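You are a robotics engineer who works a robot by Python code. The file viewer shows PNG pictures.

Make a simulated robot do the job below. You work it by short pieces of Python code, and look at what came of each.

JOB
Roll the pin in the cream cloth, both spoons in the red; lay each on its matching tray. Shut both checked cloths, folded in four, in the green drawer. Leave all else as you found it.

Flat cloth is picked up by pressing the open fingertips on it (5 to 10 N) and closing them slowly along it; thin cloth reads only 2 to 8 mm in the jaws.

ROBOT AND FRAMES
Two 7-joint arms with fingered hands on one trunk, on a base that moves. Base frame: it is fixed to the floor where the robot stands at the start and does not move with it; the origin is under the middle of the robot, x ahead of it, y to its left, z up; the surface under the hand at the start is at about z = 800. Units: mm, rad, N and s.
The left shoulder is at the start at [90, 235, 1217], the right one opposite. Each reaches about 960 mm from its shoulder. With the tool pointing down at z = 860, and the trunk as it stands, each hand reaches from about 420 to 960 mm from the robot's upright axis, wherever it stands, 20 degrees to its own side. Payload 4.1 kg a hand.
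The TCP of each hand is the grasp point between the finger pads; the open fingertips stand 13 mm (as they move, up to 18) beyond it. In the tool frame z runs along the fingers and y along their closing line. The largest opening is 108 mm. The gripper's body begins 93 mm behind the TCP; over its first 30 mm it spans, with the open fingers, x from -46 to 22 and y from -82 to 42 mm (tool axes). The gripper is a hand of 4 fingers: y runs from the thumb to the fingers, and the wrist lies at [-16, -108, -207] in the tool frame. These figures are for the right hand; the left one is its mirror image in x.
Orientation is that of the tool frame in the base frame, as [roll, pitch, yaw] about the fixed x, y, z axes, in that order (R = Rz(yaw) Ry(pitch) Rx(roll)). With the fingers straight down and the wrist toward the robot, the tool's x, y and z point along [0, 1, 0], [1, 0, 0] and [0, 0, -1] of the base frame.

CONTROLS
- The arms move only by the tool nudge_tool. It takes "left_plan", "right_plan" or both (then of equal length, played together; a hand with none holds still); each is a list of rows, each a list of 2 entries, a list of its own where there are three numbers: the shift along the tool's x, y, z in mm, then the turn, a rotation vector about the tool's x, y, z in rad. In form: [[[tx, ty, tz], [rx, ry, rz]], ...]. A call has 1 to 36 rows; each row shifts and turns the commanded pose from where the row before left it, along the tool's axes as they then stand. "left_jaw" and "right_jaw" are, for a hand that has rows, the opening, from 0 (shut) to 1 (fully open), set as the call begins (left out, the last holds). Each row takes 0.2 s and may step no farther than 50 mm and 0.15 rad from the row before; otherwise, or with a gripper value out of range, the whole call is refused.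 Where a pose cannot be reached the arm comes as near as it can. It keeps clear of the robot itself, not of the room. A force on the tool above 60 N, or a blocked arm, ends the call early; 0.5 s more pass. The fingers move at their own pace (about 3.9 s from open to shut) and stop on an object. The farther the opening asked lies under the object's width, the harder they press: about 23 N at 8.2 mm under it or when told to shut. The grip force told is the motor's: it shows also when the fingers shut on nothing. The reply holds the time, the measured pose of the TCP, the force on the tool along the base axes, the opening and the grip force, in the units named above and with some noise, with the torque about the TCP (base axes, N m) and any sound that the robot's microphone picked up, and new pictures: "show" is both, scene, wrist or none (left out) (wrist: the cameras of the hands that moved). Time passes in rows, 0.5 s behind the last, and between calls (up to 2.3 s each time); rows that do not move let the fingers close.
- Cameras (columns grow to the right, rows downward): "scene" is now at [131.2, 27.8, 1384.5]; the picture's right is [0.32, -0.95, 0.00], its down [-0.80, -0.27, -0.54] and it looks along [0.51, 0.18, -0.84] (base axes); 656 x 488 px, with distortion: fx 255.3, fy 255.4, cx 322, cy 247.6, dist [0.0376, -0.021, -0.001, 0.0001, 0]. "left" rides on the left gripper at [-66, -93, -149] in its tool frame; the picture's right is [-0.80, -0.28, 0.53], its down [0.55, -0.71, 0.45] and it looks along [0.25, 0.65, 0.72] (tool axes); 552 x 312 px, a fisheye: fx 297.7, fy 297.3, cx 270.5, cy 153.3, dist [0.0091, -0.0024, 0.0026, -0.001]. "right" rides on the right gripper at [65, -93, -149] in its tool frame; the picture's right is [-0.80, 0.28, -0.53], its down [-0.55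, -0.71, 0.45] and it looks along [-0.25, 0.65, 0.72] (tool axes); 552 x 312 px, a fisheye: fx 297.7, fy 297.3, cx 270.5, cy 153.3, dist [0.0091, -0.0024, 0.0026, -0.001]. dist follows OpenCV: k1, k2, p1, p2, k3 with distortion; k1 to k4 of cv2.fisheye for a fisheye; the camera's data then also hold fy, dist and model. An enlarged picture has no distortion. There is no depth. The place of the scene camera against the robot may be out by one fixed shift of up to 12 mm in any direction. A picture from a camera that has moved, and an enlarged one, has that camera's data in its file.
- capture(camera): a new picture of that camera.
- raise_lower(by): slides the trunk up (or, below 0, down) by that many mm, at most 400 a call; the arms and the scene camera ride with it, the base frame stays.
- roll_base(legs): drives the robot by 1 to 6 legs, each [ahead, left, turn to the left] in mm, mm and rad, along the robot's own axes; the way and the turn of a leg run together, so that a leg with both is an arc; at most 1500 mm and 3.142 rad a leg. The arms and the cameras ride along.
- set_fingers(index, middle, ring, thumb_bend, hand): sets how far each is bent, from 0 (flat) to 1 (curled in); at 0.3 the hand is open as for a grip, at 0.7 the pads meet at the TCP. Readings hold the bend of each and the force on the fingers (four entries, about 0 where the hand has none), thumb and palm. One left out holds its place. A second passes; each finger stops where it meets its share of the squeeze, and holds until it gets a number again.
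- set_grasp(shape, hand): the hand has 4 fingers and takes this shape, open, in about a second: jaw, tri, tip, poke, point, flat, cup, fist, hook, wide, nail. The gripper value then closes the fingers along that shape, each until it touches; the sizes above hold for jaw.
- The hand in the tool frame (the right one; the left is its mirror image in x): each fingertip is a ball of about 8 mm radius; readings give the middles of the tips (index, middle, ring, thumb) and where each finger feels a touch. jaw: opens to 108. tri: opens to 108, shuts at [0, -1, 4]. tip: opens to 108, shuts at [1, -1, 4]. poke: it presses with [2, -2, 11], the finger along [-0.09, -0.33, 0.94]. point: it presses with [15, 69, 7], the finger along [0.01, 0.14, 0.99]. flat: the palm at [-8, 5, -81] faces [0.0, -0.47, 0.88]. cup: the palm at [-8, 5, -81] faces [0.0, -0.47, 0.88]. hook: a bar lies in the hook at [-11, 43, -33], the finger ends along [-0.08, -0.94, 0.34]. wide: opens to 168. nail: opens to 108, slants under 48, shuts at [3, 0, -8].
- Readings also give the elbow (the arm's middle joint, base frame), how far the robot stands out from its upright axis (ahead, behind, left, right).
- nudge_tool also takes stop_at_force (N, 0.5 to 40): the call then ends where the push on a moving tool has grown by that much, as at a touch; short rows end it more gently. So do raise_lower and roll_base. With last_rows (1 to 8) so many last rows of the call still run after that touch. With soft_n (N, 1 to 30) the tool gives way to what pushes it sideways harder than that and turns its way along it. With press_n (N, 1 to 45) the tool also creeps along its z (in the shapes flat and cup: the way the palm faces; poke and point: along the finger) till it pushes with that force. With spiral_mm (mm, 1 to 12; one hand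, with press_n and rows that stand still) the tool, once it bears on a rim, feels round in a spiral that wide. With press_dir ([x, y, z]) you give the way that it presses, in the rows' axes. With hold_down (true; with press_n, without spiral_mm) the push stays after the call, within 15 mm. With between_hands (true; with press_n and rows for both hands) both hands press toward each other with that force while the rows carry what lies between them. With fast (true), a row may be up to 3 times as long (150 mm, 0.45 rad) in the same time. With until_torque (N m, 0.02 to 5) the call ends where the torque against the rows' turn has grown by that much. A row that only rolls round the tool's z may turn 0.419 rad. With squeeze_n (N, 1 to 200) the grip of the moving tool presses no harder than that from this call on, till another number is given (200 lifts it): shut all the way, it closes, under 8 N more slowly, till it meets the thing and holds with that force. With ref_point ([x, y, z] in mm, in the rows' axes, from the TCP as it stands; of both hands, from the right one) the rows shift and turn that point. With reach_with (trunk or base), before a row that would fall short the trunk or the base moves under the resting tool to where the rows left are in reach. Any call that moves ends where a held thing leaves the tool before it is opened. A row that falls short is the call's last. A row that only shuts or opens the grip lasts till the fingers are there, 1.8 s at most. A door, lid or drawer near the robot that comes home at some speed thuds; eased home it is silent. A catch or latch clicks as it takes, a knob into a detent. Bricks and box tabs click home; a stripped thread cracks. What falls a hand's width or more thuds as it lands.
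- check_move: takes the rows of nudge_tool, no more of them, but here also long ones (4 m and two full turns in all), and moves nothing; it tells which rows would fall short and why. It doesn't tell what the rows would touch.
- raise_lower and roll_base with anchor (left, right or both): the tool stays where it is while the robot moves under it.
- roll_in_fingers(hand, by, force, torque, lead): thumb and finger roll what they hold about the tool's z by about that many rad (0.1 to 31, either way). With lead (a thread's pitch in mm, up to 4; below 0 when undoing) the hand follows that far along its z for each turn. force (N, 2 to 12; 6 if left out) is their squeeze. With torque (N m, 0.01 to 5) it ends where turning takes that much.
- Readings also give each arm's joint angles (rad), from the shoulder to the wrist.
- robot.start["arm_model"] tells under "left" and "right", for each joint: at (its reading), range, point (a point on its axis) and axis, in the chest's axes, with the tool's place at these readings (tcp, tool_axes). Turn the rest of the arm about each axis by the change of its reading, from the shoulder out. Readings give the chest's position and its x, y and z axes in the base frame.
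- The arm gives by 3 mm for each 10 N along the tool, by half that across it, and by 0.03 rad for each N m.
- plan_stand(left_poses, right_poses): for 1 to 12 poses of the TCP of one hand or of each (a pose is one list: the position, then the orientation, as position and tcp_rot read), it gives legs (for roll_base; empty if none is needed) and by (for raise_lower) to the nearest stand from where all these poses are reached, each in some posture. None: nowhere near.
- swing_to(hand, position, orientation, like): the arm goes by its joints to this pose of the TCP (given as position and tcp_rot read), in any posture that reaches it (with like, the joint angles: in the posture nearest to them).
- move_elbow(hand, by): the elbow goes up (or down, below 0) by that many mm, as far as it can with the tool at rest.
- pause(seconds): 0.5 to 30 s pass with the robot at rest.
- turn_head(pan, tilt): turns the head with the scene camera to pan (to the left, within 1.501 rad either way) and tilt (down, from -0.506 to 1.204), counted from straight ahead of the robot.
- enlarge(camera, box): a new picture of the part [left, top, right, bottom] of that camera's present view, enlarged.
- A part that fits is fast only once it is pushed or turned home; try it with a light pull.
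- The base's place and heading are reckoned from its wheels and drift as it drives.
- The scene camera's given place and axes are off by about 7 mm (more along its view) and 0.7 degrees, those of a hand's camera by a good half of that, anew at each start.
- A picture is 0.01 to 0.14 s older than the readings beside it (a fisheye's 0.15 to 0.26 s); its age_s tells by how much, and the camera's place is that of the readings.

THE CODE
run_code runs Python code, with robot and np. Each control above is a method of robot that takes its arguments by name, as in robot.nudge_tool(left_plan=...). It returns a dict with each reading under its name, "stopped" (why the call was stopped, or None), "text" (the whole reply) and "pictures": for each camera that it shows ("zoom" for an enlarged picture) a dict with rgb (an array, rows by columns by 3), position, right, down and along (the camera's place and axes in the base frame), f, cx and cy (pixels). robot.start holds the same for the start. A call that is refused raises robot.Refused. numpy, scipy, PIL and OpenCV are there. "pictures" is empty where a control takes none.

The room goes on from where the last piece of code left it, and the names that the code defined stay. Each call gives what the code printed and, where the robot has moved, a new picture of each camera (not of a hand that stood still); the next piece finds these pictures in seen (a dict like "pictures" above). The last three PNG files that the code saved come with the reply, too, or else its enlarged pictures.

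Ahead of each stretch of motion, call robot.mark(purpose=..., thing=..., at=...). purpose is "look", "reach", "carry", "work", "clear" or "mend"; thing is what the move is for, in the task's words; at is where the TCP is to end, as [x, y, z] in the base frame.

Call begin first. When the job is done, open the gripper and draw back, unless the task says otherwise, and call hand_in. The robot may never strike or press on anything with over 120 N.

Request:
begin()

```text
The code runs in /workdir/runs/start0.
time_s: 0.0
left_position: [408.5, 396.7, 870.6]
left_tcp_rot: [-3.14, 0.002, 1.569]
left_wrist_force: [0.0, 0.0, 0.0]
left_moment: [0.0, 0.0, 0.0]
left_width: 107.6
left_finger_force: 0.1
left_shape: jaw
left_bend: [0.3, 0.3, 0.3, 0.3]
left_finger forces: [0.1, 0.0, 0.0, 0.1, 0.0, 0.0]
left_fingertips: [[-9.2, 60.5, 4.2], [10.3, 61.5, 4.1], [28.2, 62.3, 0.0], [6.3, -61.6, 2.0]]
left_joint angles: [1.154, 1.808, -2.133, 2.445, -0.129, -0.695, 1.868]
left_elbow: [129.0, 609.0, 1295.0]
right_position: [665.2, -107.4, 922.8]
right_tcp_rot: [-3.14, 0.002, 1.571]
right_wrist_force: [0.0, 0.0, 0.0]
right_moment: [0.0, 0.0, 0.0]
right_width: 107.9
right_finger_force: 0.1
right_shape: jaw
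right_bend: [0.3, 0.3, 0.3, 0.3]
right_finger forces: [0.0, 0.0, 0.1, 0.0, 0.1, 0.0]
right_fingertips: [[8.5, 61.4, 4.3], [-10.3, 62.2, 3.4], [-28.0, 62.1, 0.3], [-7.6, -61.2, 2.0]]
right_joint angles: [1.101, 0.806, -1.239, 1.977, 0.644, -1.401, 1.443]
right_elbow: [406.0, -432.0, 1121.0]
trunk travel left (down, up): [-711.0, 229.0]
robot x, y, heading: [0.3, 2.2, -0.004]
stands out: [750.0, 290.0, 690.0, 500.0]
chest position: [4.0, 1.4, 1204.5]
chest axes: [[1.0, 0.0, -0.0033], [0.0, 1.0, -0.0011], [0.0033, 0.0011, 1.0]]
head pan, tilt: [0.33, 0.995]
at 0 s; pictures: scene, right, left
```

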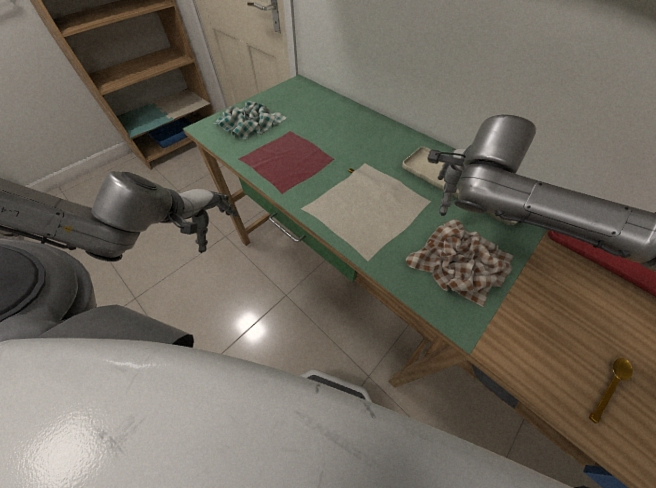

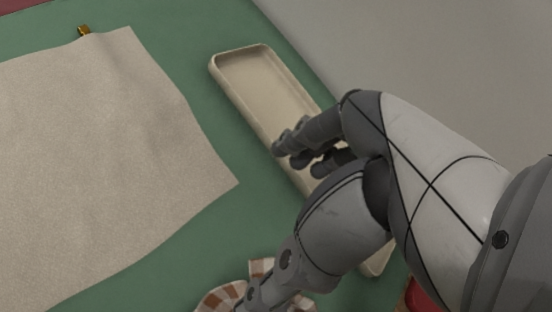

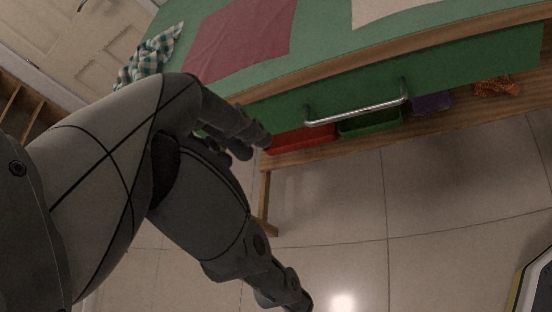

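```python
import numpy as np, json
s=robot.start
for k,v in s.items():
    if k not in('pictures','text'): print(k,':',v)
for k,p in s['pictures'].items():
    print(k,{a:(b if a!='rgb' else b.shape) for a,b in p.items()})
print([m for m in dir(robot) if not m.startswith('_')])
z1=robot.enlarge(camera='scene',box=[180,70,400,235])
z2=robot.enlarge(camera='scene',box=[290,130,530,310])
z3=robot.enlarge(camera='scene',box=[456,220,656,488])
print({a:(b if a!='rgb' else b.shape) for a,b in z1['pictures']['zoom'].items()})
```

```text
stopped : None
time_s : 0.0
left_position : [408.5, 396.7, 870.6]
left_tcp_rot : [-3.14, 0.002, 1.569]
left_wrist_force : [0.0, 0.0, 0.0]
left_moment : [0.0, 0.0, 0.0]
left_width : 107.6
left_finger_force : 0.1
left_shape : jaw
left_bend : [0.3, 0.3, 0.3, 0.3]
left_finger forces : [0.1, 0.0, 0.0, 0.1, 0.0, 0.0]
left_fingertips : [[-9.2, 60.5, 4.2], [10.3, 61.5, 4.1], [28.2, 62.3, 0.0], [6.3, -61.6, 2.0]]
left_joint angles : [1.154, 1.808, -2.133, 2.445, -0.129, -0.695, 1.868]
left_elbow : [129.0, 609.0, 1295.0]
right_position : [665.2, -107.4, 922.8]
right_tcp_rot : [-3.14, 0.002, 1.571]
right_wrist_force : [0.0, 0.0, 0.0]
right_moment : [0.0, 0.0, 0.0]
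right_width : 107.9
right_finger_force : 0.1
right_shape : jaw
right_bend : [0.3, 0.3, 0.3, 0.3]
right_finger forces : [0.0, 0.0, 0.1, 0.0, 0.1, 0.0]
right_fingertips : [[8.5, 61.4, 4.3], [-10.3, 62.2, 3.4], [-28.0, 62.1, 0.3], [-7.6, -61.2, 2.0]]
right_joint angles : [1.101, 0.806, -1.239, 1.977, 0.644, -1.401, 1.443]
right_elbow : [406.0, -432.0, 1121.0]
trunk travel left (down, up) : [-711.0, 229.0]
robot x, y, heading : [0.3, 2.2, -0.004]
stands out : [750.0, 290.0, 690.0, 500.0]
chest position : [4.0, 1.4, 1204.5]
chest axes : [[1.0, 0.0, -0.0033], [0.0, 1.0, -0.0011], [0.0033, 0.0011, 1.0]]
head pan, tilt : [0.33, 0.995]
arm_model : {'left': {'at': [1.15419, 1.80834, -2.13262, 2.44608, -0.12898, -0.69516, 1.8682], 'range': [[-1.15192, 2.96706], [-0.40143, 2.56563], [-2.56563, 2.56563], [0.03491, 2.51327], [-2.86234, 2.86234], [-2.00713, 2.00713], [-3.00197, 3.00197]], 'point': [[66.0, 164.3, 0.7], [85.8, 234.0, 13.2], [92.3, 344.4, 44.5], [125.0, 608.0, 92.0], [173.0, 567.5, 1.4], [293.4, 410.9, -123.6], [326.7, 410.9, -167.4]], 'axis': [[0.001, -0.955, -0.2966], [0.4017, -0.2712, 0.8747], [-0.0562, -0.9606, -0.2721], [-0.8269, 0.1975, -0.5265], [-0.3154, 0.6122, 0.7251], [-0.7602, 0.2944, -0.5792], [-0.6061, 0.0001, 0.7954]], 'slides': [False, False, False, False, False, False, False], 'tcp': [402.7, 394.7, -330.0], 'tool_axes': [[0.0011, 1.0, 0.0008], [1.0, -0.0011, 0.0053], [0.0053, 0.0008, -1.0]]}, 'right': {'at': [1.10218, 0.80687, -1.23936, 1.97728, 0.64455, -1.4008, 1.44269], 'range': [[-1.15192, 2.96706], [-0.40143, 2.56563], [-2.56563, 2.56563], [0.03491, 2.51327], [-2.86234, 2.86234], [-2.00713, 2.00713], [-3.00197, 3.00197]], 'point': [[66.0, -167.0, 0.3], [85.4, -237.1, 11.7], [175.0, -303.7, -14.9], [401.9, -433.5, -82.2], [452.9, -336.9, -97.0], [549.9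, -125.9, -70.7], [583.2, -125.8, -114.5]], 'axis': [[-0.001, -0.9557, 0.2944], [-0.4489, -0.2627, -0.8541], [0.7808, -0.5801, -0.2319], [0.283, -0.0025, 0.9591], [0.2029, 0.9775, -0.0573], [0.7894, -0.1287, 0.6002], [0.6053, 0.0008, -0.796]], 'slides': [False, False, False, False, False, False, False], 'tcp': [659.0, -109.5, -277.2], 'tool_axes': [[0.0003, 1.0, 0.0012], [1.0, -0.0003, 0.0044], [0.0044, 0.0012, -1.0]]}}
scene {'position': array([ 131.2,   27.8, 1384.5]), 'right': array([ 0.3237, -0.9462,  0.    ]), 'down': array([-0.7954, -0.2721, -0.5415]), 'along': array([ 0.5124,  0.1753, -0.8407]), 'f': 255.3, 'cx': 322.0, 'cy': 247.6, 'fy': 255.4, 'dist': array([ 0.0376, -0.021 , -0.001 ,  0.0001,  0.    ]), 'model': 'radial', 'age_s': 0.038, 'rgb': (488, 656, 3)}
right {'position': array([ 573.6,  -41.8, 1072.2]), 'right': array([ 0.2837, -0.7971,  0.5331]), 'down': array([-0.7064, -0.5497, -0.4459]), 'along': array([ 0.6484, -0.25  , -0.719 ]), 'f': 297.7, 'cx': 270.5, 'cy': 153.3, 'fy': 297.3, 'dist': array([ 0.0091, -0.0024,  0.0026, -0.001 ]), 'model': 'fisheye', 'age_s': 0.262, 'rgb': (312, 552, 3)}
left {'position': array([ 315.6,  331.2, 1019.9]), 'right': array([-0.2839, -0.7986, -0.5307]), 'down': array([-0.7054,  0.5488, -0.4485]), 'along': array([ 0.6495,  0.2469, -0.7192]), 'f': 297.7, 'cx': 270.5, 'cy': 153.3, 'fy': 297.3, 'dist': array([ 0.0091, -0.0024,  0.0026, -0.001 ]), 'model': 'fisheye', 'age_s': 0.21, 'rgb': (312, 552, 3)}
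['Refused', 'start']
{'position': array([ 131.2,   27.8, 1384.5]), 'right': array([ 0.3237, -0.9462,  0.    ]), 'down': array([-0.7954, -0.2721, -0.5415]), 'along': array([ 0.5124,  0.1753, -0.8407]), 'f': 766.9, 'cx': 422.4, 'cy': 525.5, 'age_s': 0.038, 'rgb': (489, 656, 3)}
at 0 s; pictures: 002_zoom.png, 003_zoom.png, 004_zoom.png
```

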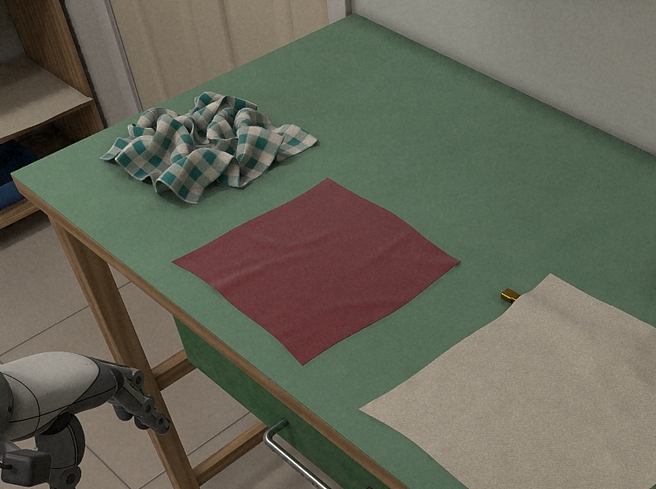

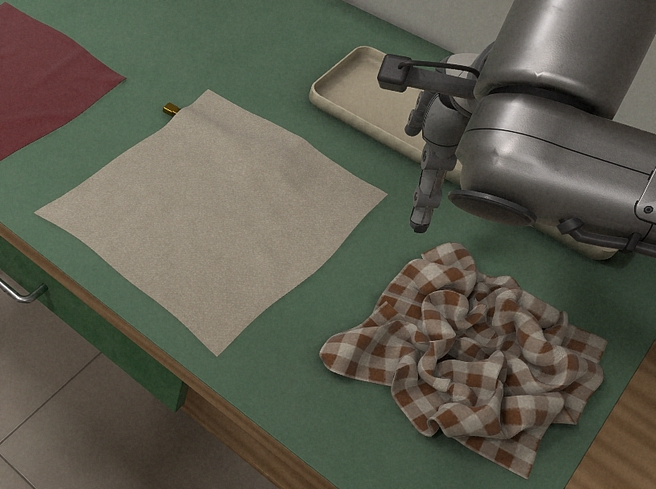

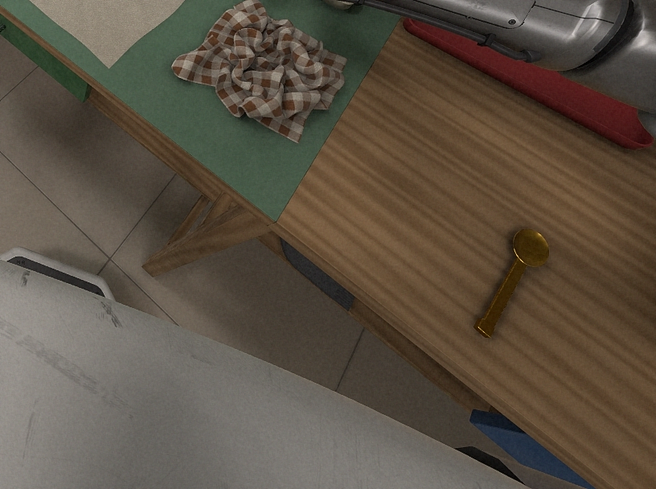

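```python
from PIL import Image
import cv2
from scipy.spatial.transform import Rotation as Rot
P0=robot.start['pictures']
robot.mark(purpose='look',thing='pin and trays',at=[665,-107,923])
r=robot.turn_head(pan=-0.85,tilt=0.75)
print(r['text'])
P1=r['pictures']['scene']
```

```text
time_s: 1.8
left_position: [408.6, 396.9, 870.4]
left_tcp_rot: [-3.14, 0.002, 1.569]
left_wrist_force: [0.2, 0.0, -0.8]
left_moment: [0.01, -0.06, -0.03]
left_width: 107.6
left_finger_force: 0.1
left_shape: jaw
left_bend: [0.3, 0.3, 0.3, 0.3]
left_finger forces: [0.0, 0.1, 0.1, 0.0, 0.0, 0.1]
left_fingertips: [[-9.2, 60.5, 4.2], [10.3, 61.5, 4.1], [28.2, 62.3, 0.0], [6.3, -61.6, 2.0]]
left_joint angles: [1.154, 1.808, -2.133, 2.445, -0.127, -0.693, 1.868]
left_elbow: [129.0, 609.0, 1295.0]
right_position: [665.3, -107.1, 923.1]
right_tcp_rot: [-3.138, 0.002, 1.571]
right_wrist_force: [0.1, 0.1, 0.3]
right_moment: [-0.03, 0.12, -0.11]
right_width: 107.9
right_finger_force: 0.0
right_shape: jaw
right_bend: [0.3, 0.3, 0.3, 0.3]
right_finger forces: [0.0, 0.1, 0.0, 0.1, 0.0, 0.0]
right_fingertips: [[8.5, 61.4, 4.3], [-10.3, 62.2, 3.4], [-28.0, 62.1, 0.3], [-7.6, -61.2, 2.0]]
right_joint angles: [1.103, 0.806, -1.239, 1.976, 0.646, -1.401, 1.442]
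right_elbow: [406.0, -432.0, 1122.0]
trunk travel left (down, up): [-711.0, 229.0]
robot x, y, heading: [0.3, 2.2, -0.004]
stands out: [750.0, 290.0, 690.0, 500.0]
chest position: [4.0, 1.3, 1204.5]
chest axes: [[1.0, 0.0, -0.0033], [0.0, 1.0, -0.0011], [0.0033, 0.0011, 1.0]]
head pan, tilt: [-0.85, 0.75]
at 2 s; pictures: scene
```

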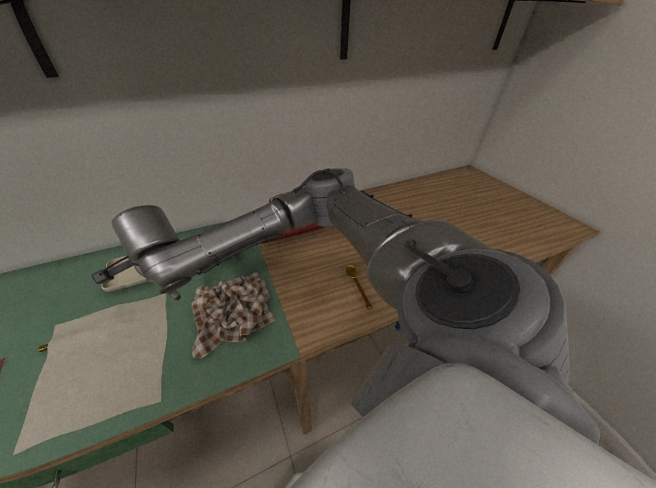

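```python
def ray(p,u,v):
    f=p['f']; fy=p.get('fy',f); K=np.array([[f,0,p['cx']],[0,fy,p['cy']],[0,0,1.]])
    m=p.get('model')
    pt=np.array([[[u,v]]],float)
    if m=='fisheye': x,y=cv2.fisheye.undistortPoints(pt,K,np.array(p['dist'],float)).ravel()
    elif m=='radial': x,y=cv2.undistortPoints(pt,K,np.array(p['dist'],float)).ravel()
    else: x,y=(u-p['cx'])/f,(v-p['cy'])/fy
    d=np.array(p['right'])*x+np.array(p['down'])*y+np.array(p['along'])
    return np.array(p['position'],float),d/np.linalg.norm(d)
def onz(p,u,v,z=800):
    o,d=ray(p,u,v); t=(z-o[2])/d[2]; return o+t*d
def proj(p,X):
    X=np.atleast_2d(np.array(X,float)); D=X-np.array(p['position'])
    c=np.stack([D@np.array(p['right']),D@np.array(p['down']),D@np.array(p['along'])],1)
    f=p['f']; fy=p.get('fy',f); m=p.get('model')
    if m=='fisheye':
        k=p['dist']; rr=np.hypot(c[:,0],c[:,1])+1e-9; th=np.arctan2(rr,c[:,2])
        td=th*(1+k[0]*th**2+k[1]*th**4+k[2]*th**6+k[3]*th**8)
        x=c[:,0]/rr*td; y=c[:,1]/rr*td
        bad=th>1.4
    else:
        zz=np.where(c[:,2]>1e-6,c[:,2],1e-6)
        x=c[:,0]/zz; y=c[:,1]/zz; bad=c[:,2]<1
        if m=='radial':
            k1,k2,p1,p2,k3=p['dist']; r2=x*x+y*y; bad|=r2>3.2
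            s_=1+k1*r2+k2*r2**2+k3*r2**3
            x,y=x*s_+2*p1*x*y+p2*(r2+2*x*x), y*s_+p1*(r2+2*y*y)+2*p2*x*y
    uv=np.stack([f*x+p['cx'],fy*y+p['cy']],1); uv[bad]=-1e4
    return uv
def tri(obs):
    A=np.zeros((3,3));b=np.zeros(3)
    for p,u,v in obs:
        o,d=ray(p,u,v); M=np.eye(3)-np.outer(d,d); A+=M; b+=M@o
    X=np.linalg.solve(A,b)
    return X,[round(float(np.linalg.norm(np.cross(X-ray(p,u,v)[0],ray(p,u,v)[1]))),1) for p,u,v in obs]
np.set_printoptions(precision=1,suppress=True)
for n,(u,v) in dict(tfl=(184,130),tbl=(299,75),tfr=(470,355),tbr=(549,230),red1=(239,159),red2=(290,131),red3=(334,160),red4=(282,193),cr1=(303,208),cr2=(366,163),cr3=(431,202),cr4=(369,261),spb=(622,369),spe=(594,420),sp2=(350,171)).items():
    print(n,onz(P0['scene'],u,v))
for n,(u,v) in dict(tfr=(299,357),wfr=(599,232),wbr=(469,166),spb=(352,270),spe=(370,307),cr1=(14,453),cr4=(161,401),cr3=(167,293),cr2=(56,325)).items():
    print(n,onz(P1,u,v))
print(tri([(P0['scene'],431,202),(P0['right'],238,184)]))
print(tri([(P0['scene'],366,163),(P0['right'],130,26)]))
print(tri([(P0['scene'],303,208),(P0['left'],352,29)]))
print(tri([(P0['scene'],282,193),(P0['left'],289,53)]))
```

```text
tfl [819.3 816.5 800. ]
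tbl [1365.1  564.3  800. ]
tfr [ 332.5 -235.1  800. ]
tbr [ 747.9 -432.7  800. ]
red1 [739.9 540.5 800. ]
red2 [947.9 436.2 800. ]
red3 [843.1 227.3 800. ]
red4 [640.  334.9 800. ]
cr1 [603.4 250.  800. ]
cr2 [863.4 118.5 800. ]
cr3 [ 751.4 -111.5  800. ]
cr4 [487.8  19.1 800. ]
spb [ 404.6 -536.1  800. ]
spe [ 286.5 -462.   800. ]
sp2 [807.1 159.7 800. ]
tfr [ 336.2 -238.6  800. ]
wfr [ -161.2 -1298.6   800. ]
wbr [  384.6 -1535.6   800. ]
spb [ 406.5 -545.9  800. ]
spe [ 287.  -467.7  800. ]
cr1 [606.  250.4 800. ]
cr4 [488.2  16.6 800. ]
cr3 [ 755.2 -119.2  800. ]
cr2 [867.9 116.8 800. ]
(array([ 754.3, -113.5,  797.8]), [1.4, 1.4])
(array([870.9, 119.4, 794. ]), [0.0, 0.0])
(array([606.2, 251.5, 798. ]), [1.0, 1.0])
(array([636.5, 332.6, 803. ]), [0.8, 0.8])
at 2 s; pictures: none, as the robot has not moved
```

```python
robot.enlarge(camera='scene',box=[230,150,430,300])
robot.enlarge(camera='scene',box=[0,220,290,440])
r=robot.turn_head(pan=0.75,tilt=0.55)
P2=r['pictures']['scene']
```

```text
at 4 s; pictures: scene, 007_zoom.png, 008_zoom.png
```

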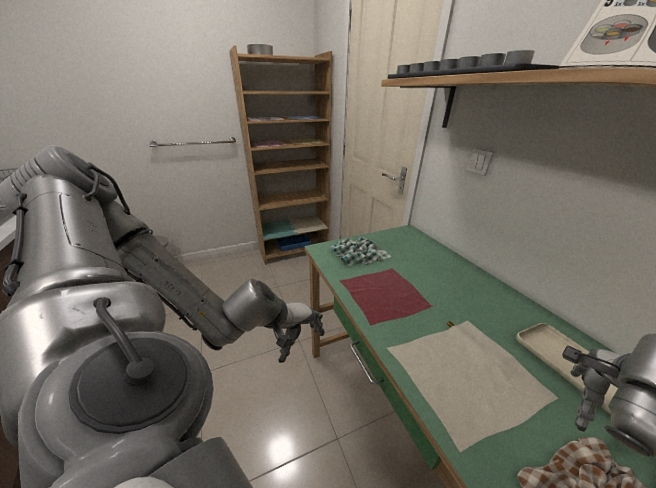

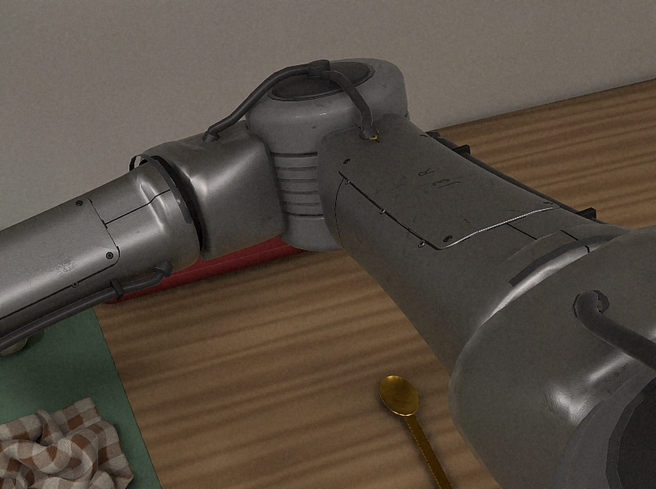

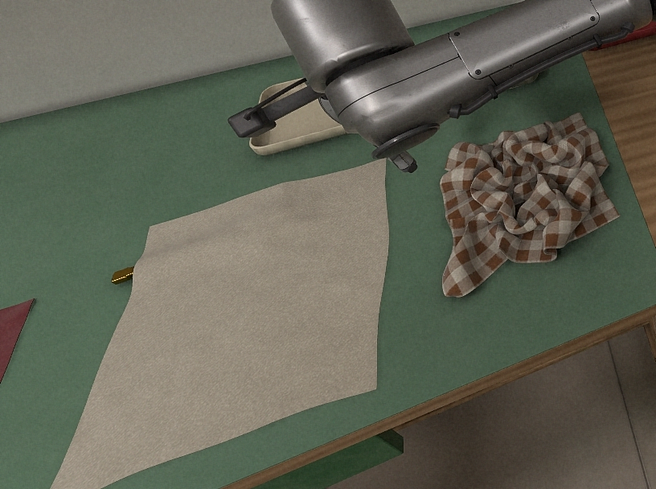

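```python
robot.enlarge(camera='scene',box=[200,30,400,270])
robot.enlarge(camera='scene',box=[380,0,656,130])
robot.enlarge(camera='scene',box=[300,210,460,330])
```

```text
at 4 s; pictures: 011_zoom.png, 012_zoom.png, 013_zoom.png
```

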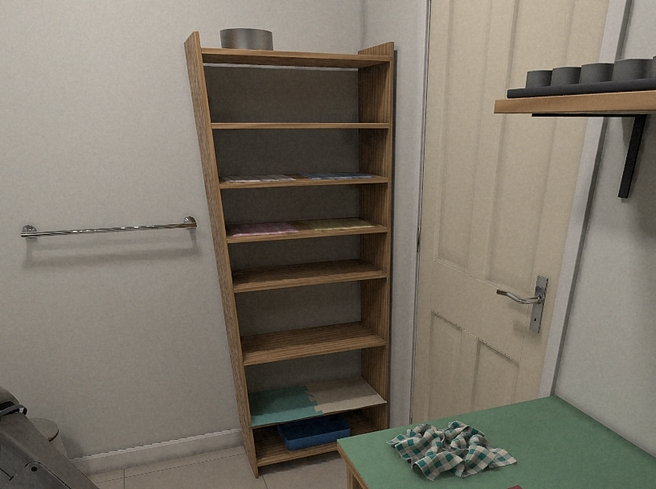

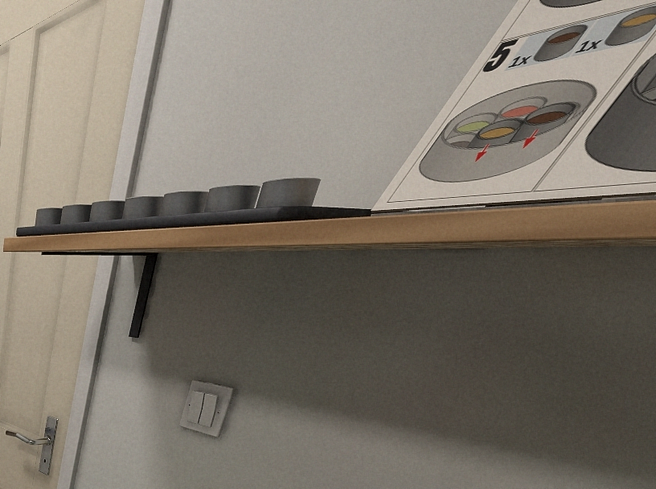

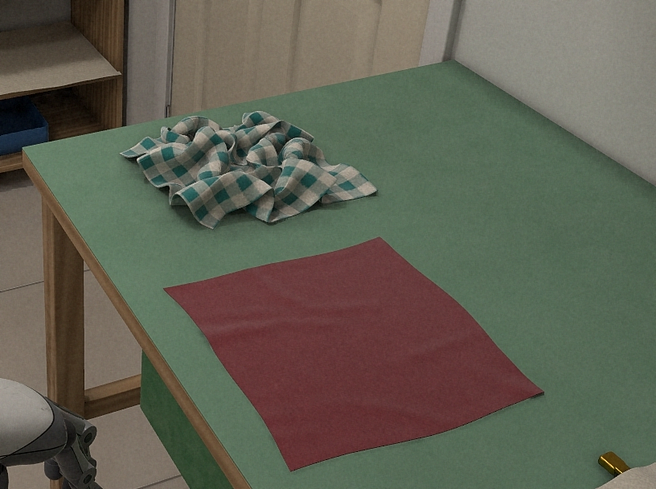

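```python
A=np.radians(-24.9)
def setA(a):
    global A,U,V
    A=a; U=np.array([np.cos(A),np.sin(A),0]); V=np.array([-np.sin(A),np.cos(A),0])
setA(A)
Z=np.array([0,0,1.])
def T(u,v,z=800): return U*u+V*v+Z*z
def uv(X): X=np.array(X,float); return np.array([X@U,X@V,X[2]])
def ortho(p,u0,u1,v0,v1,sc=1.0,z=800,grid=50):
    # image: up = +u, left = +v
    H=int((u1-u0)*sc);W=int((v1-v0)*sc)
    uu=u1-(np.arange(H)+.5)/sc; vv=v1-(np.arange(W)+.5)/sc
    UU,VV=np.meshgrid(uu,vv,indexing='ij')
    X=UU[...,None]*U+VV[...,None]*V+Z*z
    m=proj(p,X.reshape(-1,3)).reshape(H,W,2).astype(np.float32)
    im=cv2.remap(p['rgb'],m[...,0],m[...,1],cv2.INTER_CUBIC)
    im=np.ascontiguousarray(im)
    if grid:
        ov=im.copy()
        for u in range(int(np.ceil(u0/grid))*grid,int(u1)+1,grid):
            y=int((u1-u)*sc); cv2.line(ov,(0,y),(W,y),(255,255,255),1)
        for v in range(int(np.ceil(v0/grid))*grid,int(v1)+1,grid):
            x=int((v1-v)*sc); cv2.line(ov,(x,0),(x,H),(255,255,255),1)
        im=cv2.addWeighted(ov,0.22,im,0.78,0)
        for u in range(int(np.ceil(u0/grid))*grid,int(u1)+1,grid):
            y=int((u1-u)*sc); cv2.putText(im,str(u),(2,y-2),0,0.38,(255,255,0),1,cv2.LINE_AA)
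        for v in range(int(np.ceil(v0/grid))*grid,int(v1)+1,grid):
            x=int((v1-v)*sc); cv2.putText(im,str(v),(x-12,H-4),0,0.38,(255,255,0),1,cv2.LINE_AA)
    return im
def save(im,n): Image.fromarray(im).save(n+'.png')
ims=[ortho(p,300,1100,-1350,1200,0.5,grid=100) for p in (P0['scene'],P1,P2)]
save(np.vstack(ims),'mosaic')
```

```text
at 4 s; pictures: mosaic.png
```

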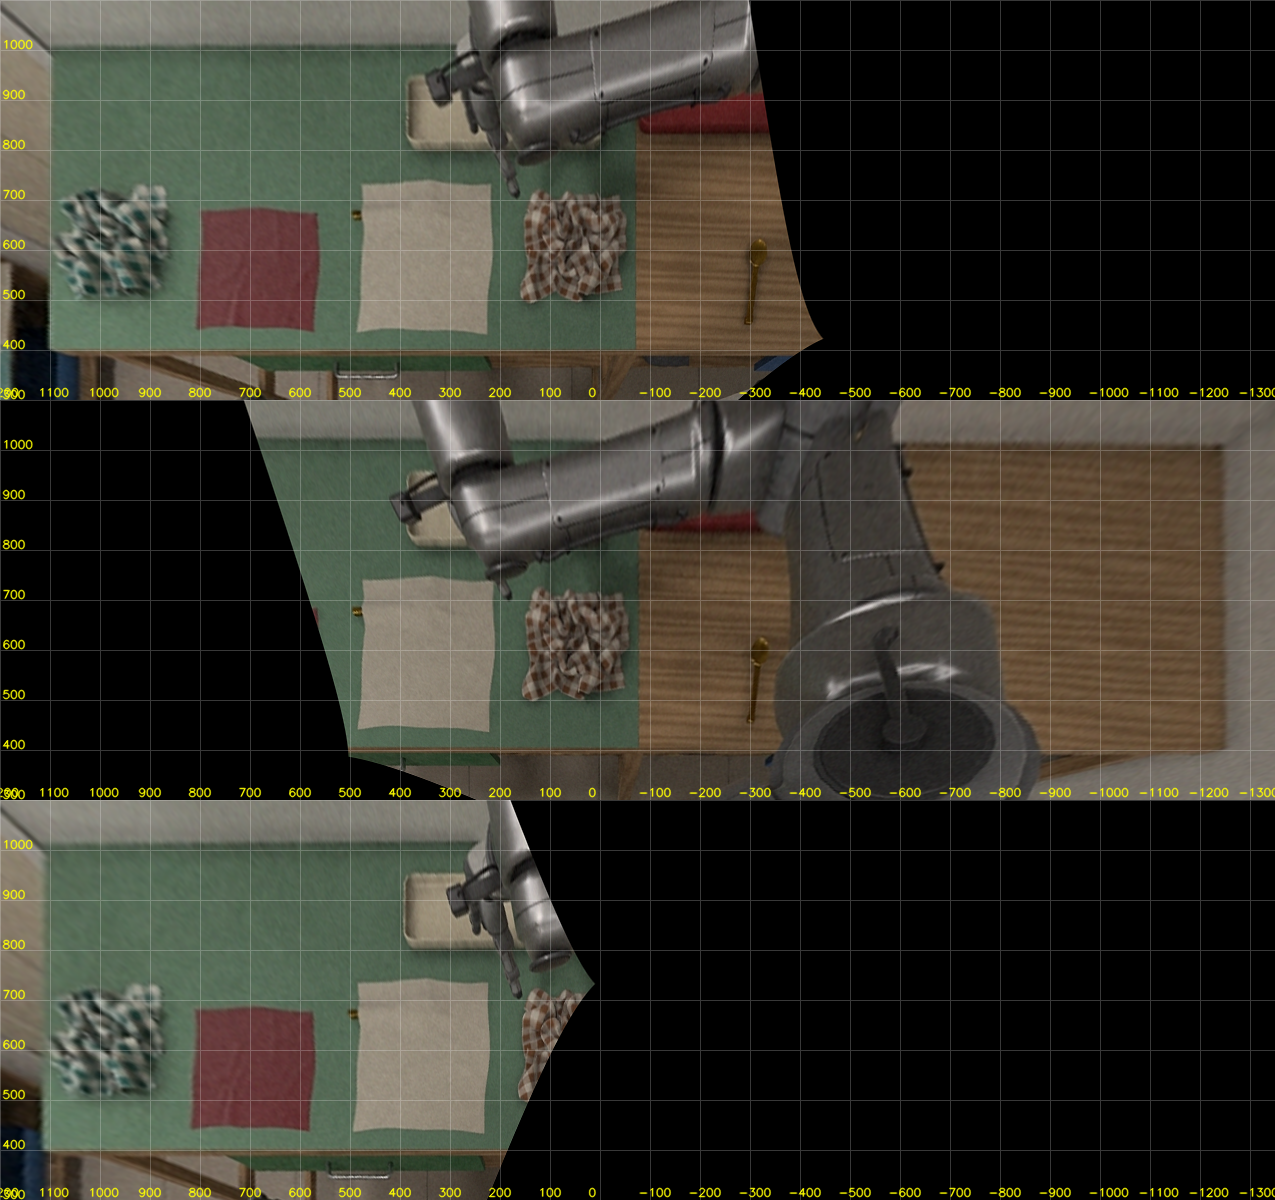

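```python
from scipy.spatial.transform import Slerp
S={'r':r}
def upd(x):
    if 'left_position' in x: S['r']=x
    return x
def pose(h):
    x=S['r']; return np.array(x[h+'_position'],float),Rot.from_euler('xyz',x[h+'_tcp_rot']).as_matrix()
def Rz(a): return Rot.from_rotvec([0,0,a]).as_matrix()
def ori(yaw=0,pitch=0,roll=0):
    # yaw (deg): direction of tool y from +u toward +v ; pitch>0: tool z leans toward tool +y side (wrist goes down); roll>0: tool z leans toward +x
    R0=np.stack([V,U,-Z],1)
    return Rz(np.radians(yaw))@R0@Rot.from_rotvec([-np.radians(pitch),0,0]).as_matrix()@Rot.from_rotvec([0,np.radians(roll),0]).as_matrix()
def eul(R): return Rot.from_matrix(R).as_euler('xyz').tolist()
def desc(R):
    y=R[:,1]; yaw=np.degrees(np.arctan2(y@V,y@U)); M=ori(yaw).T@R
    e=Rot.from_matrix(M).as_euler('XYZ'); return np.array([yaw,-np.degrees(e[0]),np.degrees(e[1])])
def st(x=None,hands=('left','right'),tips=False):
    x=x or S['r']
    print('t',x['time_s'],'stopped:',x['stopped'])
    for h in hands:
        R=Rot.from_euler('xyz',x[h+'_tcp_rot']).as_matrix()
        print(' ',h,'uvz',uv(x[h+'_position']),'ypr',desc(R),'F',uv(x[h+'_wrist_force']),'w',x[h+'_width'],'grip',x[h+'_finger_force'],x[h+'_shape'],'ff',x[h+'_finger forces'],'elb',uv(x[h+'_elbow']))
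        if tips: print('    tips',x[h+'_fingertips'],'q',x[h+'_joint angles'],'bend',x[h+'_bend'])
    known=('time_s','left_','right_','trunk travel','robot x','stands out','chest','head pan')
    for l in x['text'].split('\n'):
        if not l.startswith(known): print('  |',l)
def base():
    x=S['r']; b=x['robot x, y, heading']; return np.array([uv([b[0],b[1],0])[0],uv([b[0],b[1],0])[1],np.degrees(b[2]-A)]),x['chest position'][2],x['stands out']
def rows_from(p,R,poses):
    out=[]
    for q,Q in poses:
        out.append([(R.T@(q-p)).tolist(),Rot.from_matrix(R.T@Q).as_rotvec().tolist()]); p,R=q,Q
    return out
def dense(p,R,wps,round_=25):
    # dense path through waypoints with rounded corners
    pts=[(p,R)]+[(np.array(q,float),Q) for q,Q in wps]
    P_=[];Q_=[]
    for (a,Ra),(b,Rb) in zip(pts[:-1],pts[1:]):
        rv=Rot.from_matrix(Ra.T@Rb).as_rotvec()
        n=max(2,int(max(np.linalg.norm(b-a),np.linalg.norm(rv)*330)/2))
        for t in np.arange(n)/n:
            P_.append(a+(b-a)*t);Q_.append(Ra@Rot.from_rotvec(rv*t).as_matrix())
    P_.append(pts[-1][0]);Q_.append(pts[-1][1]); P_=np.array(P_)
    k=int(round_/2)
    if k>0 and len(wps)>1:
        N=len(P_);Ps=P_.copy()
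        for i in range(N):
            w=min(k,i,N-1-i); Ps[i]=P_[i-w:i+w+1].mean(0)
        P_=Ps
    return P_,Q_
def sample(P_,Q_,step=40,n=None,ease=True,rstep=0.13):
    ds=np.array([max(np.linalg.norm(P_[i+1]-P_[i])/step,np.linalg.norm(Rot.from_matrix(Q_[i].T@Q_[i+1]).as_rotvec())/rstep,1e-9) for i in range(len(P_)-1)])
    s=np.r_[0,np.cumsum(ds)]; L=s[-1]
    need=int(np.ceil(L+ (1.0 if ease and L>1.5 else 0)))
    if n is None: n=max(1,need)
    w=np.ones(n)
    if ease and n>=3 and n>=L+1: w[0]=w[-1]=0.5
    t=np.cumsum(w)/w.sum()*L
    out=[]
    for x in t:
        i=min(np.searchsorted(s,x)-1,len(ds)-1); i=max(i,0); f=np.clip((x-s[i])/ds[i],0,1)
        out.append((P_[i]+(P_[i+1]-P_[i])*f,Q_[i]@Rot.from_rotvec(Rot.from_matrix(Q_[i].T@Q_[i+1]).as_rotvec()*f).as_matrix()))
    return out,need
def plan(left=None,right=None,step=40,round_=25,n=None,hold=0,ease=True,rstep=0.13,start=None):
    D={}
    for h,w in(('left',left),('right',right)):
        if w is not None:
            p,R=(start or {}).get(h) or pose(h); D[h]=(p,R)+dense(p,R,w,round_)
    N=max(max(sample(d[2],d[3],step,None,ease,rstep)[1] for d in D.values()),n or 1)
    return {h+'_plan':rows_from(d[0],d[1],sample(d[2],d[3],step,N,ease,rstep)[0])+[[[0,0,0],[0,0,0]]]*hold for h,d in D.items()}
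def chk(pl):
    N=len(next(iter(pl.values())))
    if N>36:
        k=int(np.ceil(N/36)); p2={}
        for key,rows in pl.items():
            p=np.zeros(3);R=np.eye(3);ps=[]
            for t,rv in rows: p=p+R@np.array(t);R=R@Rot.from_rotvec(rv).as_matrix();ps.append((p,R))
            ps=ps[::-1][::k][::-1]; p2[key]=rows_from(np.zeros(3),np.eye(3),ps)
        pl=p2
    x=robot.check_move(**pl); return x['text']
def run(pl,quiet=False,**kw):
    N=len(next(iter(pl.values())))
    for i in range(0,N,36):
        x=upd(robot.nudge_tool(**{k:v[i:i+36] for k,v in pl.items()},**kw))
        if x['stopped']: break
    if not quiet: st(x,hands=[k[:-5] for k in pl])
    return x
def mark(pur,thing,at): robot.mark(purpose=pur,thing=thing,at=[float(a) for a in at])
print(desc(pose('right')[1]),base())
mark('reach','spoons',T(665,-60,923))
r=upd(robot.roll_base(legs=[[10,45,float(A-S['r']['robot x, y, heading'][2])]]))
st(r);print(base())
r=upd(robot.turn_head(pan=-0.45,tilt=0.8))
P3=r['pictures']['scene']
```

```text
[24.9 -0.2 -0.1] (array([-0.7,  2.1, 24.7]), 1204.5, [750.0, 290.0, 690.0, 500.0])
t 5.6 stopped: None
  left uvz [402.6 446.8 870.8] ypr [ 0.6 -0.1 -0.1] F [-2.1  0.6  0.7] w 107.6 grip 0.0 jaw ff [0.0, 0.0, 0.1, 0.1, 0.0, 0.0] elb [ 121.1  656.  1295. ]
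  right uvz [665.5 -54.  923.5] ypr [ 0.7 -0.1 -0.1] F [-0.6  0.9 -0.4] w 107.9 grip 0.0 jaw ff [0.1, 0.0, 0.1, 0.0, 0.0, 0.0] elb [ 409.9 -381.9 1122. ]
(array([ 1.2, 41.3,  1. ]), 1204.5, [750.0, 290.0, 690.0, 500.0])
at 7 s; pictures: scene, right, left
```

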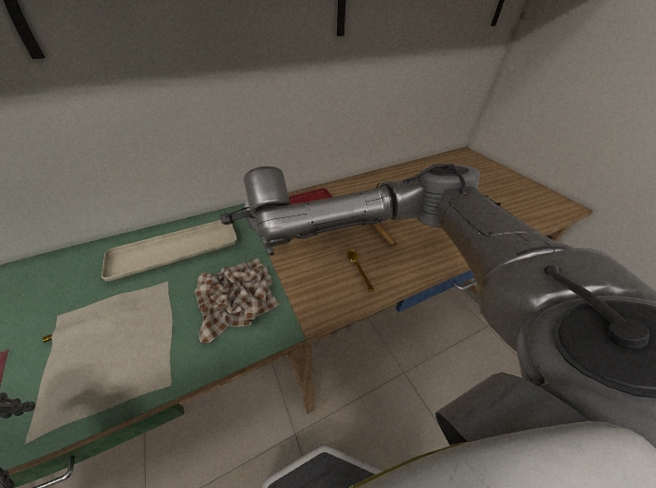

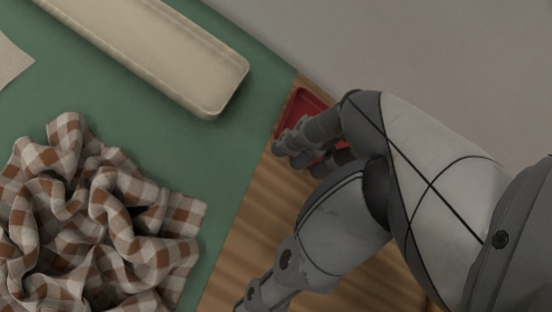

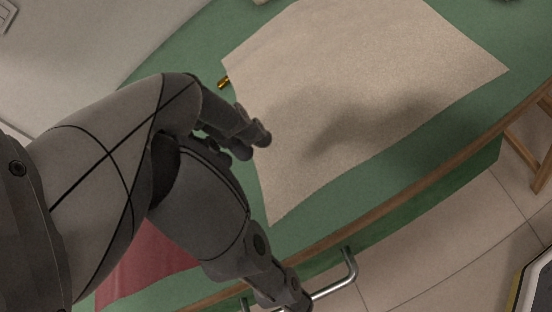

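```python
def zoom(cam,box): return robot.enlarge(camera=cam,box=[int(b) for b in box])['pictures']['zoom']
def zoomat(p,X,w=110,cam='scene'):
    c=proj(p,X)[0]; H,W=p['rgb'].shape[:2]; h=w*H/W
    l=np.clip(c[0]-w/2,0,W-w); t=np.clip(c[1]-h/2,0,H-h)
    return zoom(cam,[l,t,l+w,t+h])
za=zoom('scene',[320,195,440,300])
zb=zoom('left',[185,50,290,115])
save(za['rgb'],'a'); save(ortho(za,420,800,-620,-240,2.0,z=805),'b'); save(zb['rgb'],'c')
PL1=seen['left']; PR1=seen['right']
```

```text
at 7 s; pictures: a.png, b.png, c.png
```

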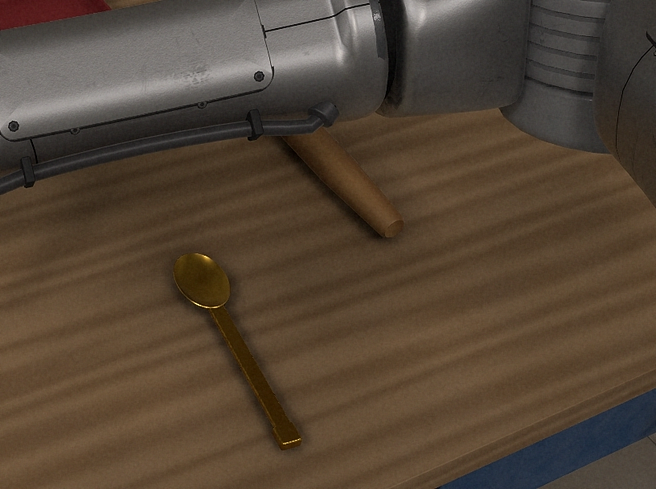

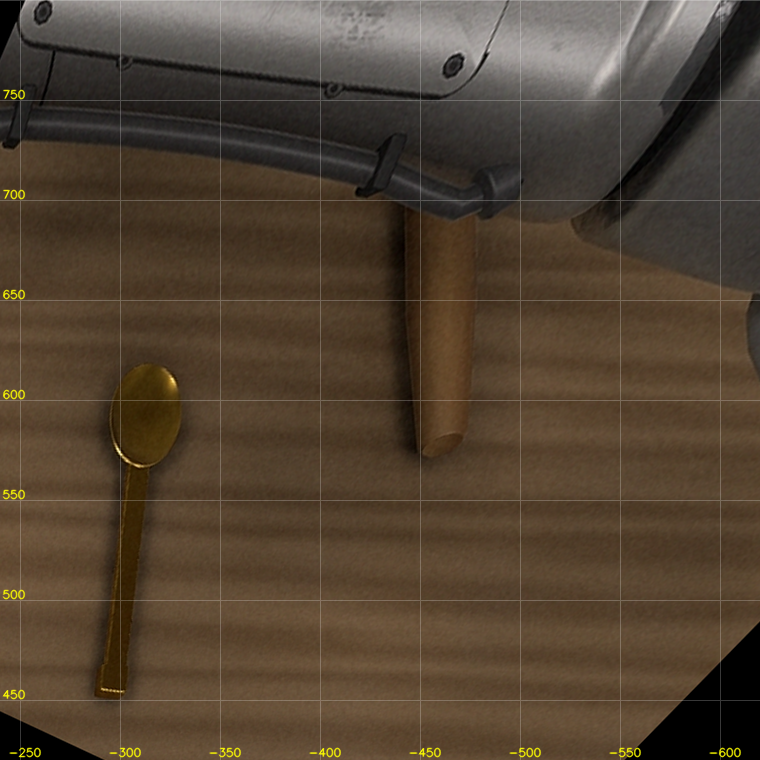

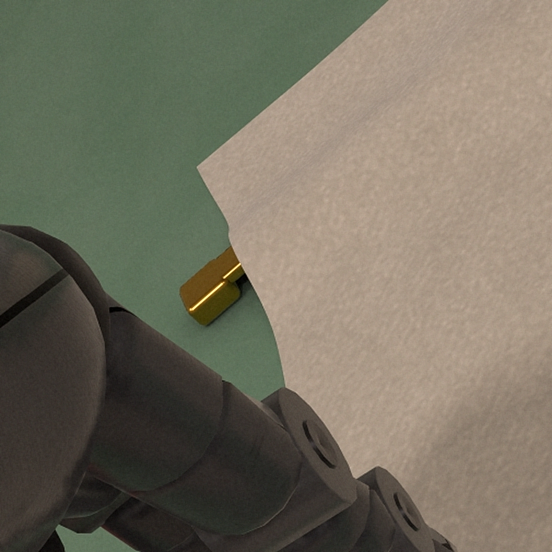

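```python
def tipsW(h,x=None):
    x=x or S['r']; R=Rot.from_euler('xyz',x[h+'_tcp_rot']).as_matrix()
    return np.array(x[h+'_position'])+np.array(x[h+'_fingertips'])@R.T
def draw(p,X,col=(255,0,0),r=4,im=None,sc=1):
    if im is None: im=cv2.resize(p['rgb'],None,fx=sc,fy=sc,interpolation=cv2.INTER_CUBIC) if sc!=1 else p['rgb'].copy()
    for a in proj(p,X):
        if abs(a).max()<5000: cv2.circle(im,(int(round((a[0]+.5)*sc-.5)),int(round((a[1]+.5)*sc-.5))),r,col,1,cv2.LINE_AA)
    return im
print('block from left cam',uv(onz(zb,202,287,809)))
zc=zoom('scene',[0,300,110,430])
zd=zoom('left',[200,70,330,170]); ze=zoom('right',[250,95,380,195])
save(draw(zc,tipsW('left')),'a')
save(np.vstack([draw(zd,tipsW('left')),draw(ze,tipsW('right'))]),'b')
save(ortho(PL1,400,780,190,600,2.0),'c')
```

```text
block from left cam [661.1 486.3 809. ]
at 7 s; pictures: a.png, b.png, c.png
```

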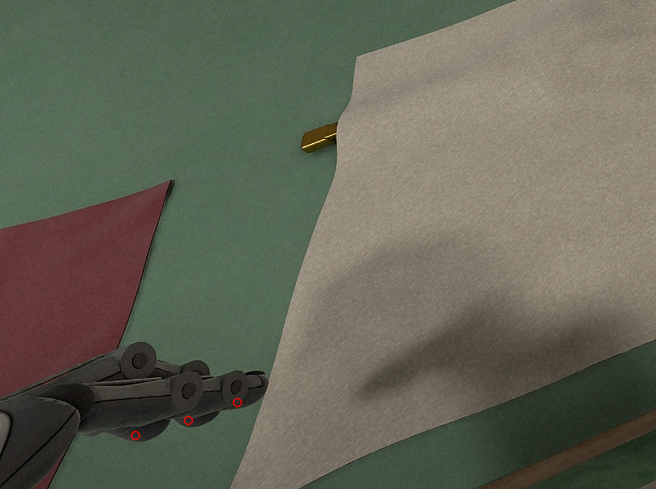

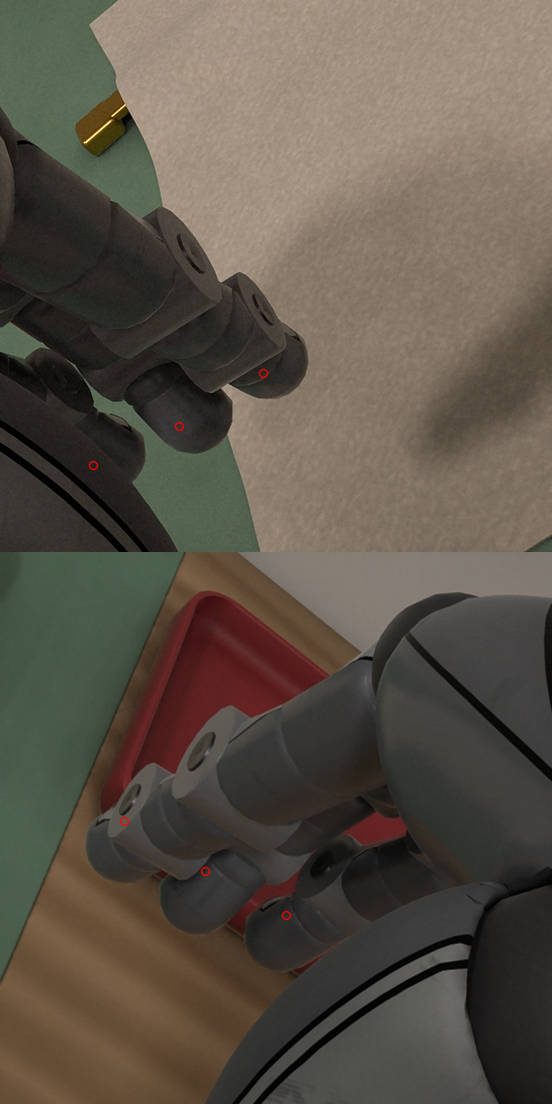

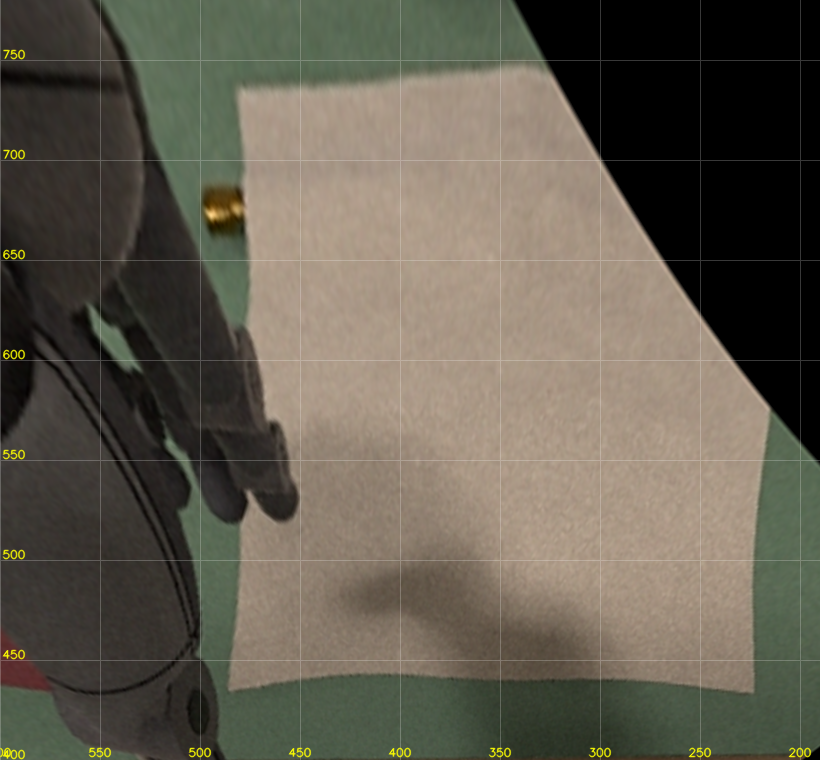

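```python
print(chk(plan(right=[(T(690,-455,900),ori(90)),(T(690,-455,814),ori(90))])))
pl=plan(left=[(T(640,485,872),ori(0)),(T(664,488,845),ori(0))])
print(chk(plan(left=[(T(664,488,845),ori(0)),(T(664,488,812),ori(0)),(T(700,680,825),ori(0)),(T(500,770,850),ori(0))])))
mark('reach','spoon under the cream cloth',T(664,488,845))
r=upd(robot.set_grasp(shape='nail',hand='left')); st(r,['left'],True)
pl=plan(left=[(T(640,485,872),ori(0)),(T(664,488,845),ori(0))],hold=3)
r=run(pl,left_jaw=0.28); st(r,['left'],True)
r=upd(robot.turn_head(pan=0.45,tilt=0.8))
```

```text
right hand would fall short: row 14, 15, 16 (row 14: the arm is stretched; short by 9.0 mm and 0.017 rad; the last pose is in reach with the trunk moved by -100.0 mm; with reach_with the robot looks for a place from which the rows are in reach)
right fingertips at the last pose, as now bent (base frame): [[450.0, -645.0, 810.0], [468.0, -652.0, 810.0], [484.0, -660.0, 814.0], [414.0, -762.0, 812.0]]
every row is in reach
left fingertips at the last pose, as now bent (base frame): [[828.0, 453.0, 847.0], [837.0, 470.0, 847.0], [845.0, 486.0, 851.0], [724.0, 519.0, 849.0]]
t 8.3 stopped: None
  left uvz [402.6 447.4 870.5] ypr [ 0.7 -0.1 -0.1] F [-2.4  0.4  0.7] w 103.7 grip 0.2 nail ff [0.0, 0.1, 0.0, 0.1, 0.1, 0.0] elb [ 120.7  656.9 1295. ]
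    tips [[-1.1, 59.5, 3.9], [9.8, -3.0, -46.0], [27.2, -7.7, -56.7], [6.3, -61.6, 2.0]] q [1.154, 1.808, -2.133, 2.445, -0.127, -0.693, 1.868] bend [0.31, 0.9, 0.94, 0.31]
t 11.6 stopped: None
  left uvz [663.6 487.2 845.7] ypr [ 0.1 -0.1  0. ] F [-0.5  0.4  0.2] w 30.8 grip 0.0 nail ff [0.1, 0.0, 0.0, 0.0, 0.0, 0.1] elb [ 297.1  599.8 1261. ]
  | left joints allow a turn about the tool's z of: [1.92, -2.967]
t 11.6 stopped: None
  left uvz [663.6 487.2 845.7] ypr [ 0.1 -0.1  0. ] F [-0.5  0.4  0.2] w 30.8 grip 0.0 nail ff [0.1, 0.0, 0.0, 0.0, 0.0, 0.1] elb [ 297.1  599.8 1261. ]
    tips [[-2.4, 22.6, -7.7], [8.4, -3.9, -51.2], [26.2, -7.9, -59.9], [0.5, -24.3, -9.7]] q [1.384, 1.332, -2.087, 1.735, 0.506, -0.382, 1.587] bend [0.67, 0.93, 0.95, 0.3]
  | left joints allow a turn about the tool's z of: [1.92, -2.967]
at 13 s; pictures: scene, left
```

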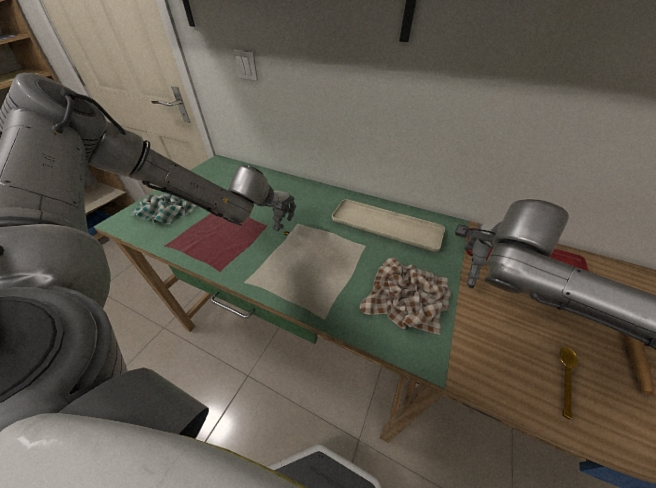

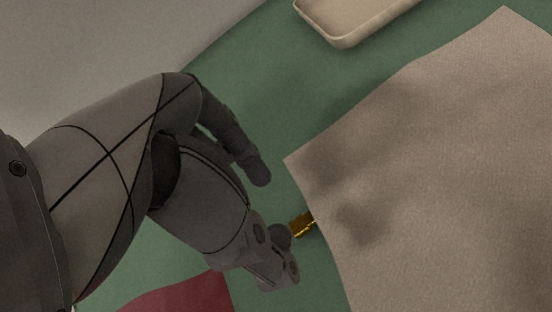

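```python
zl=zoom('left',[230,150,350,270]); zs=zoom('scene',[250,185,330,255])
tw=tipsW('left')[[0,3]]
save(draw(zl,np.vstack([tw,T(664,488,809)])),'a'); save(draw(zs,np.vstack([tw,T(664,488,809)])),'b')
```

```text
at 13 s; pictures: a.png, b.png
```

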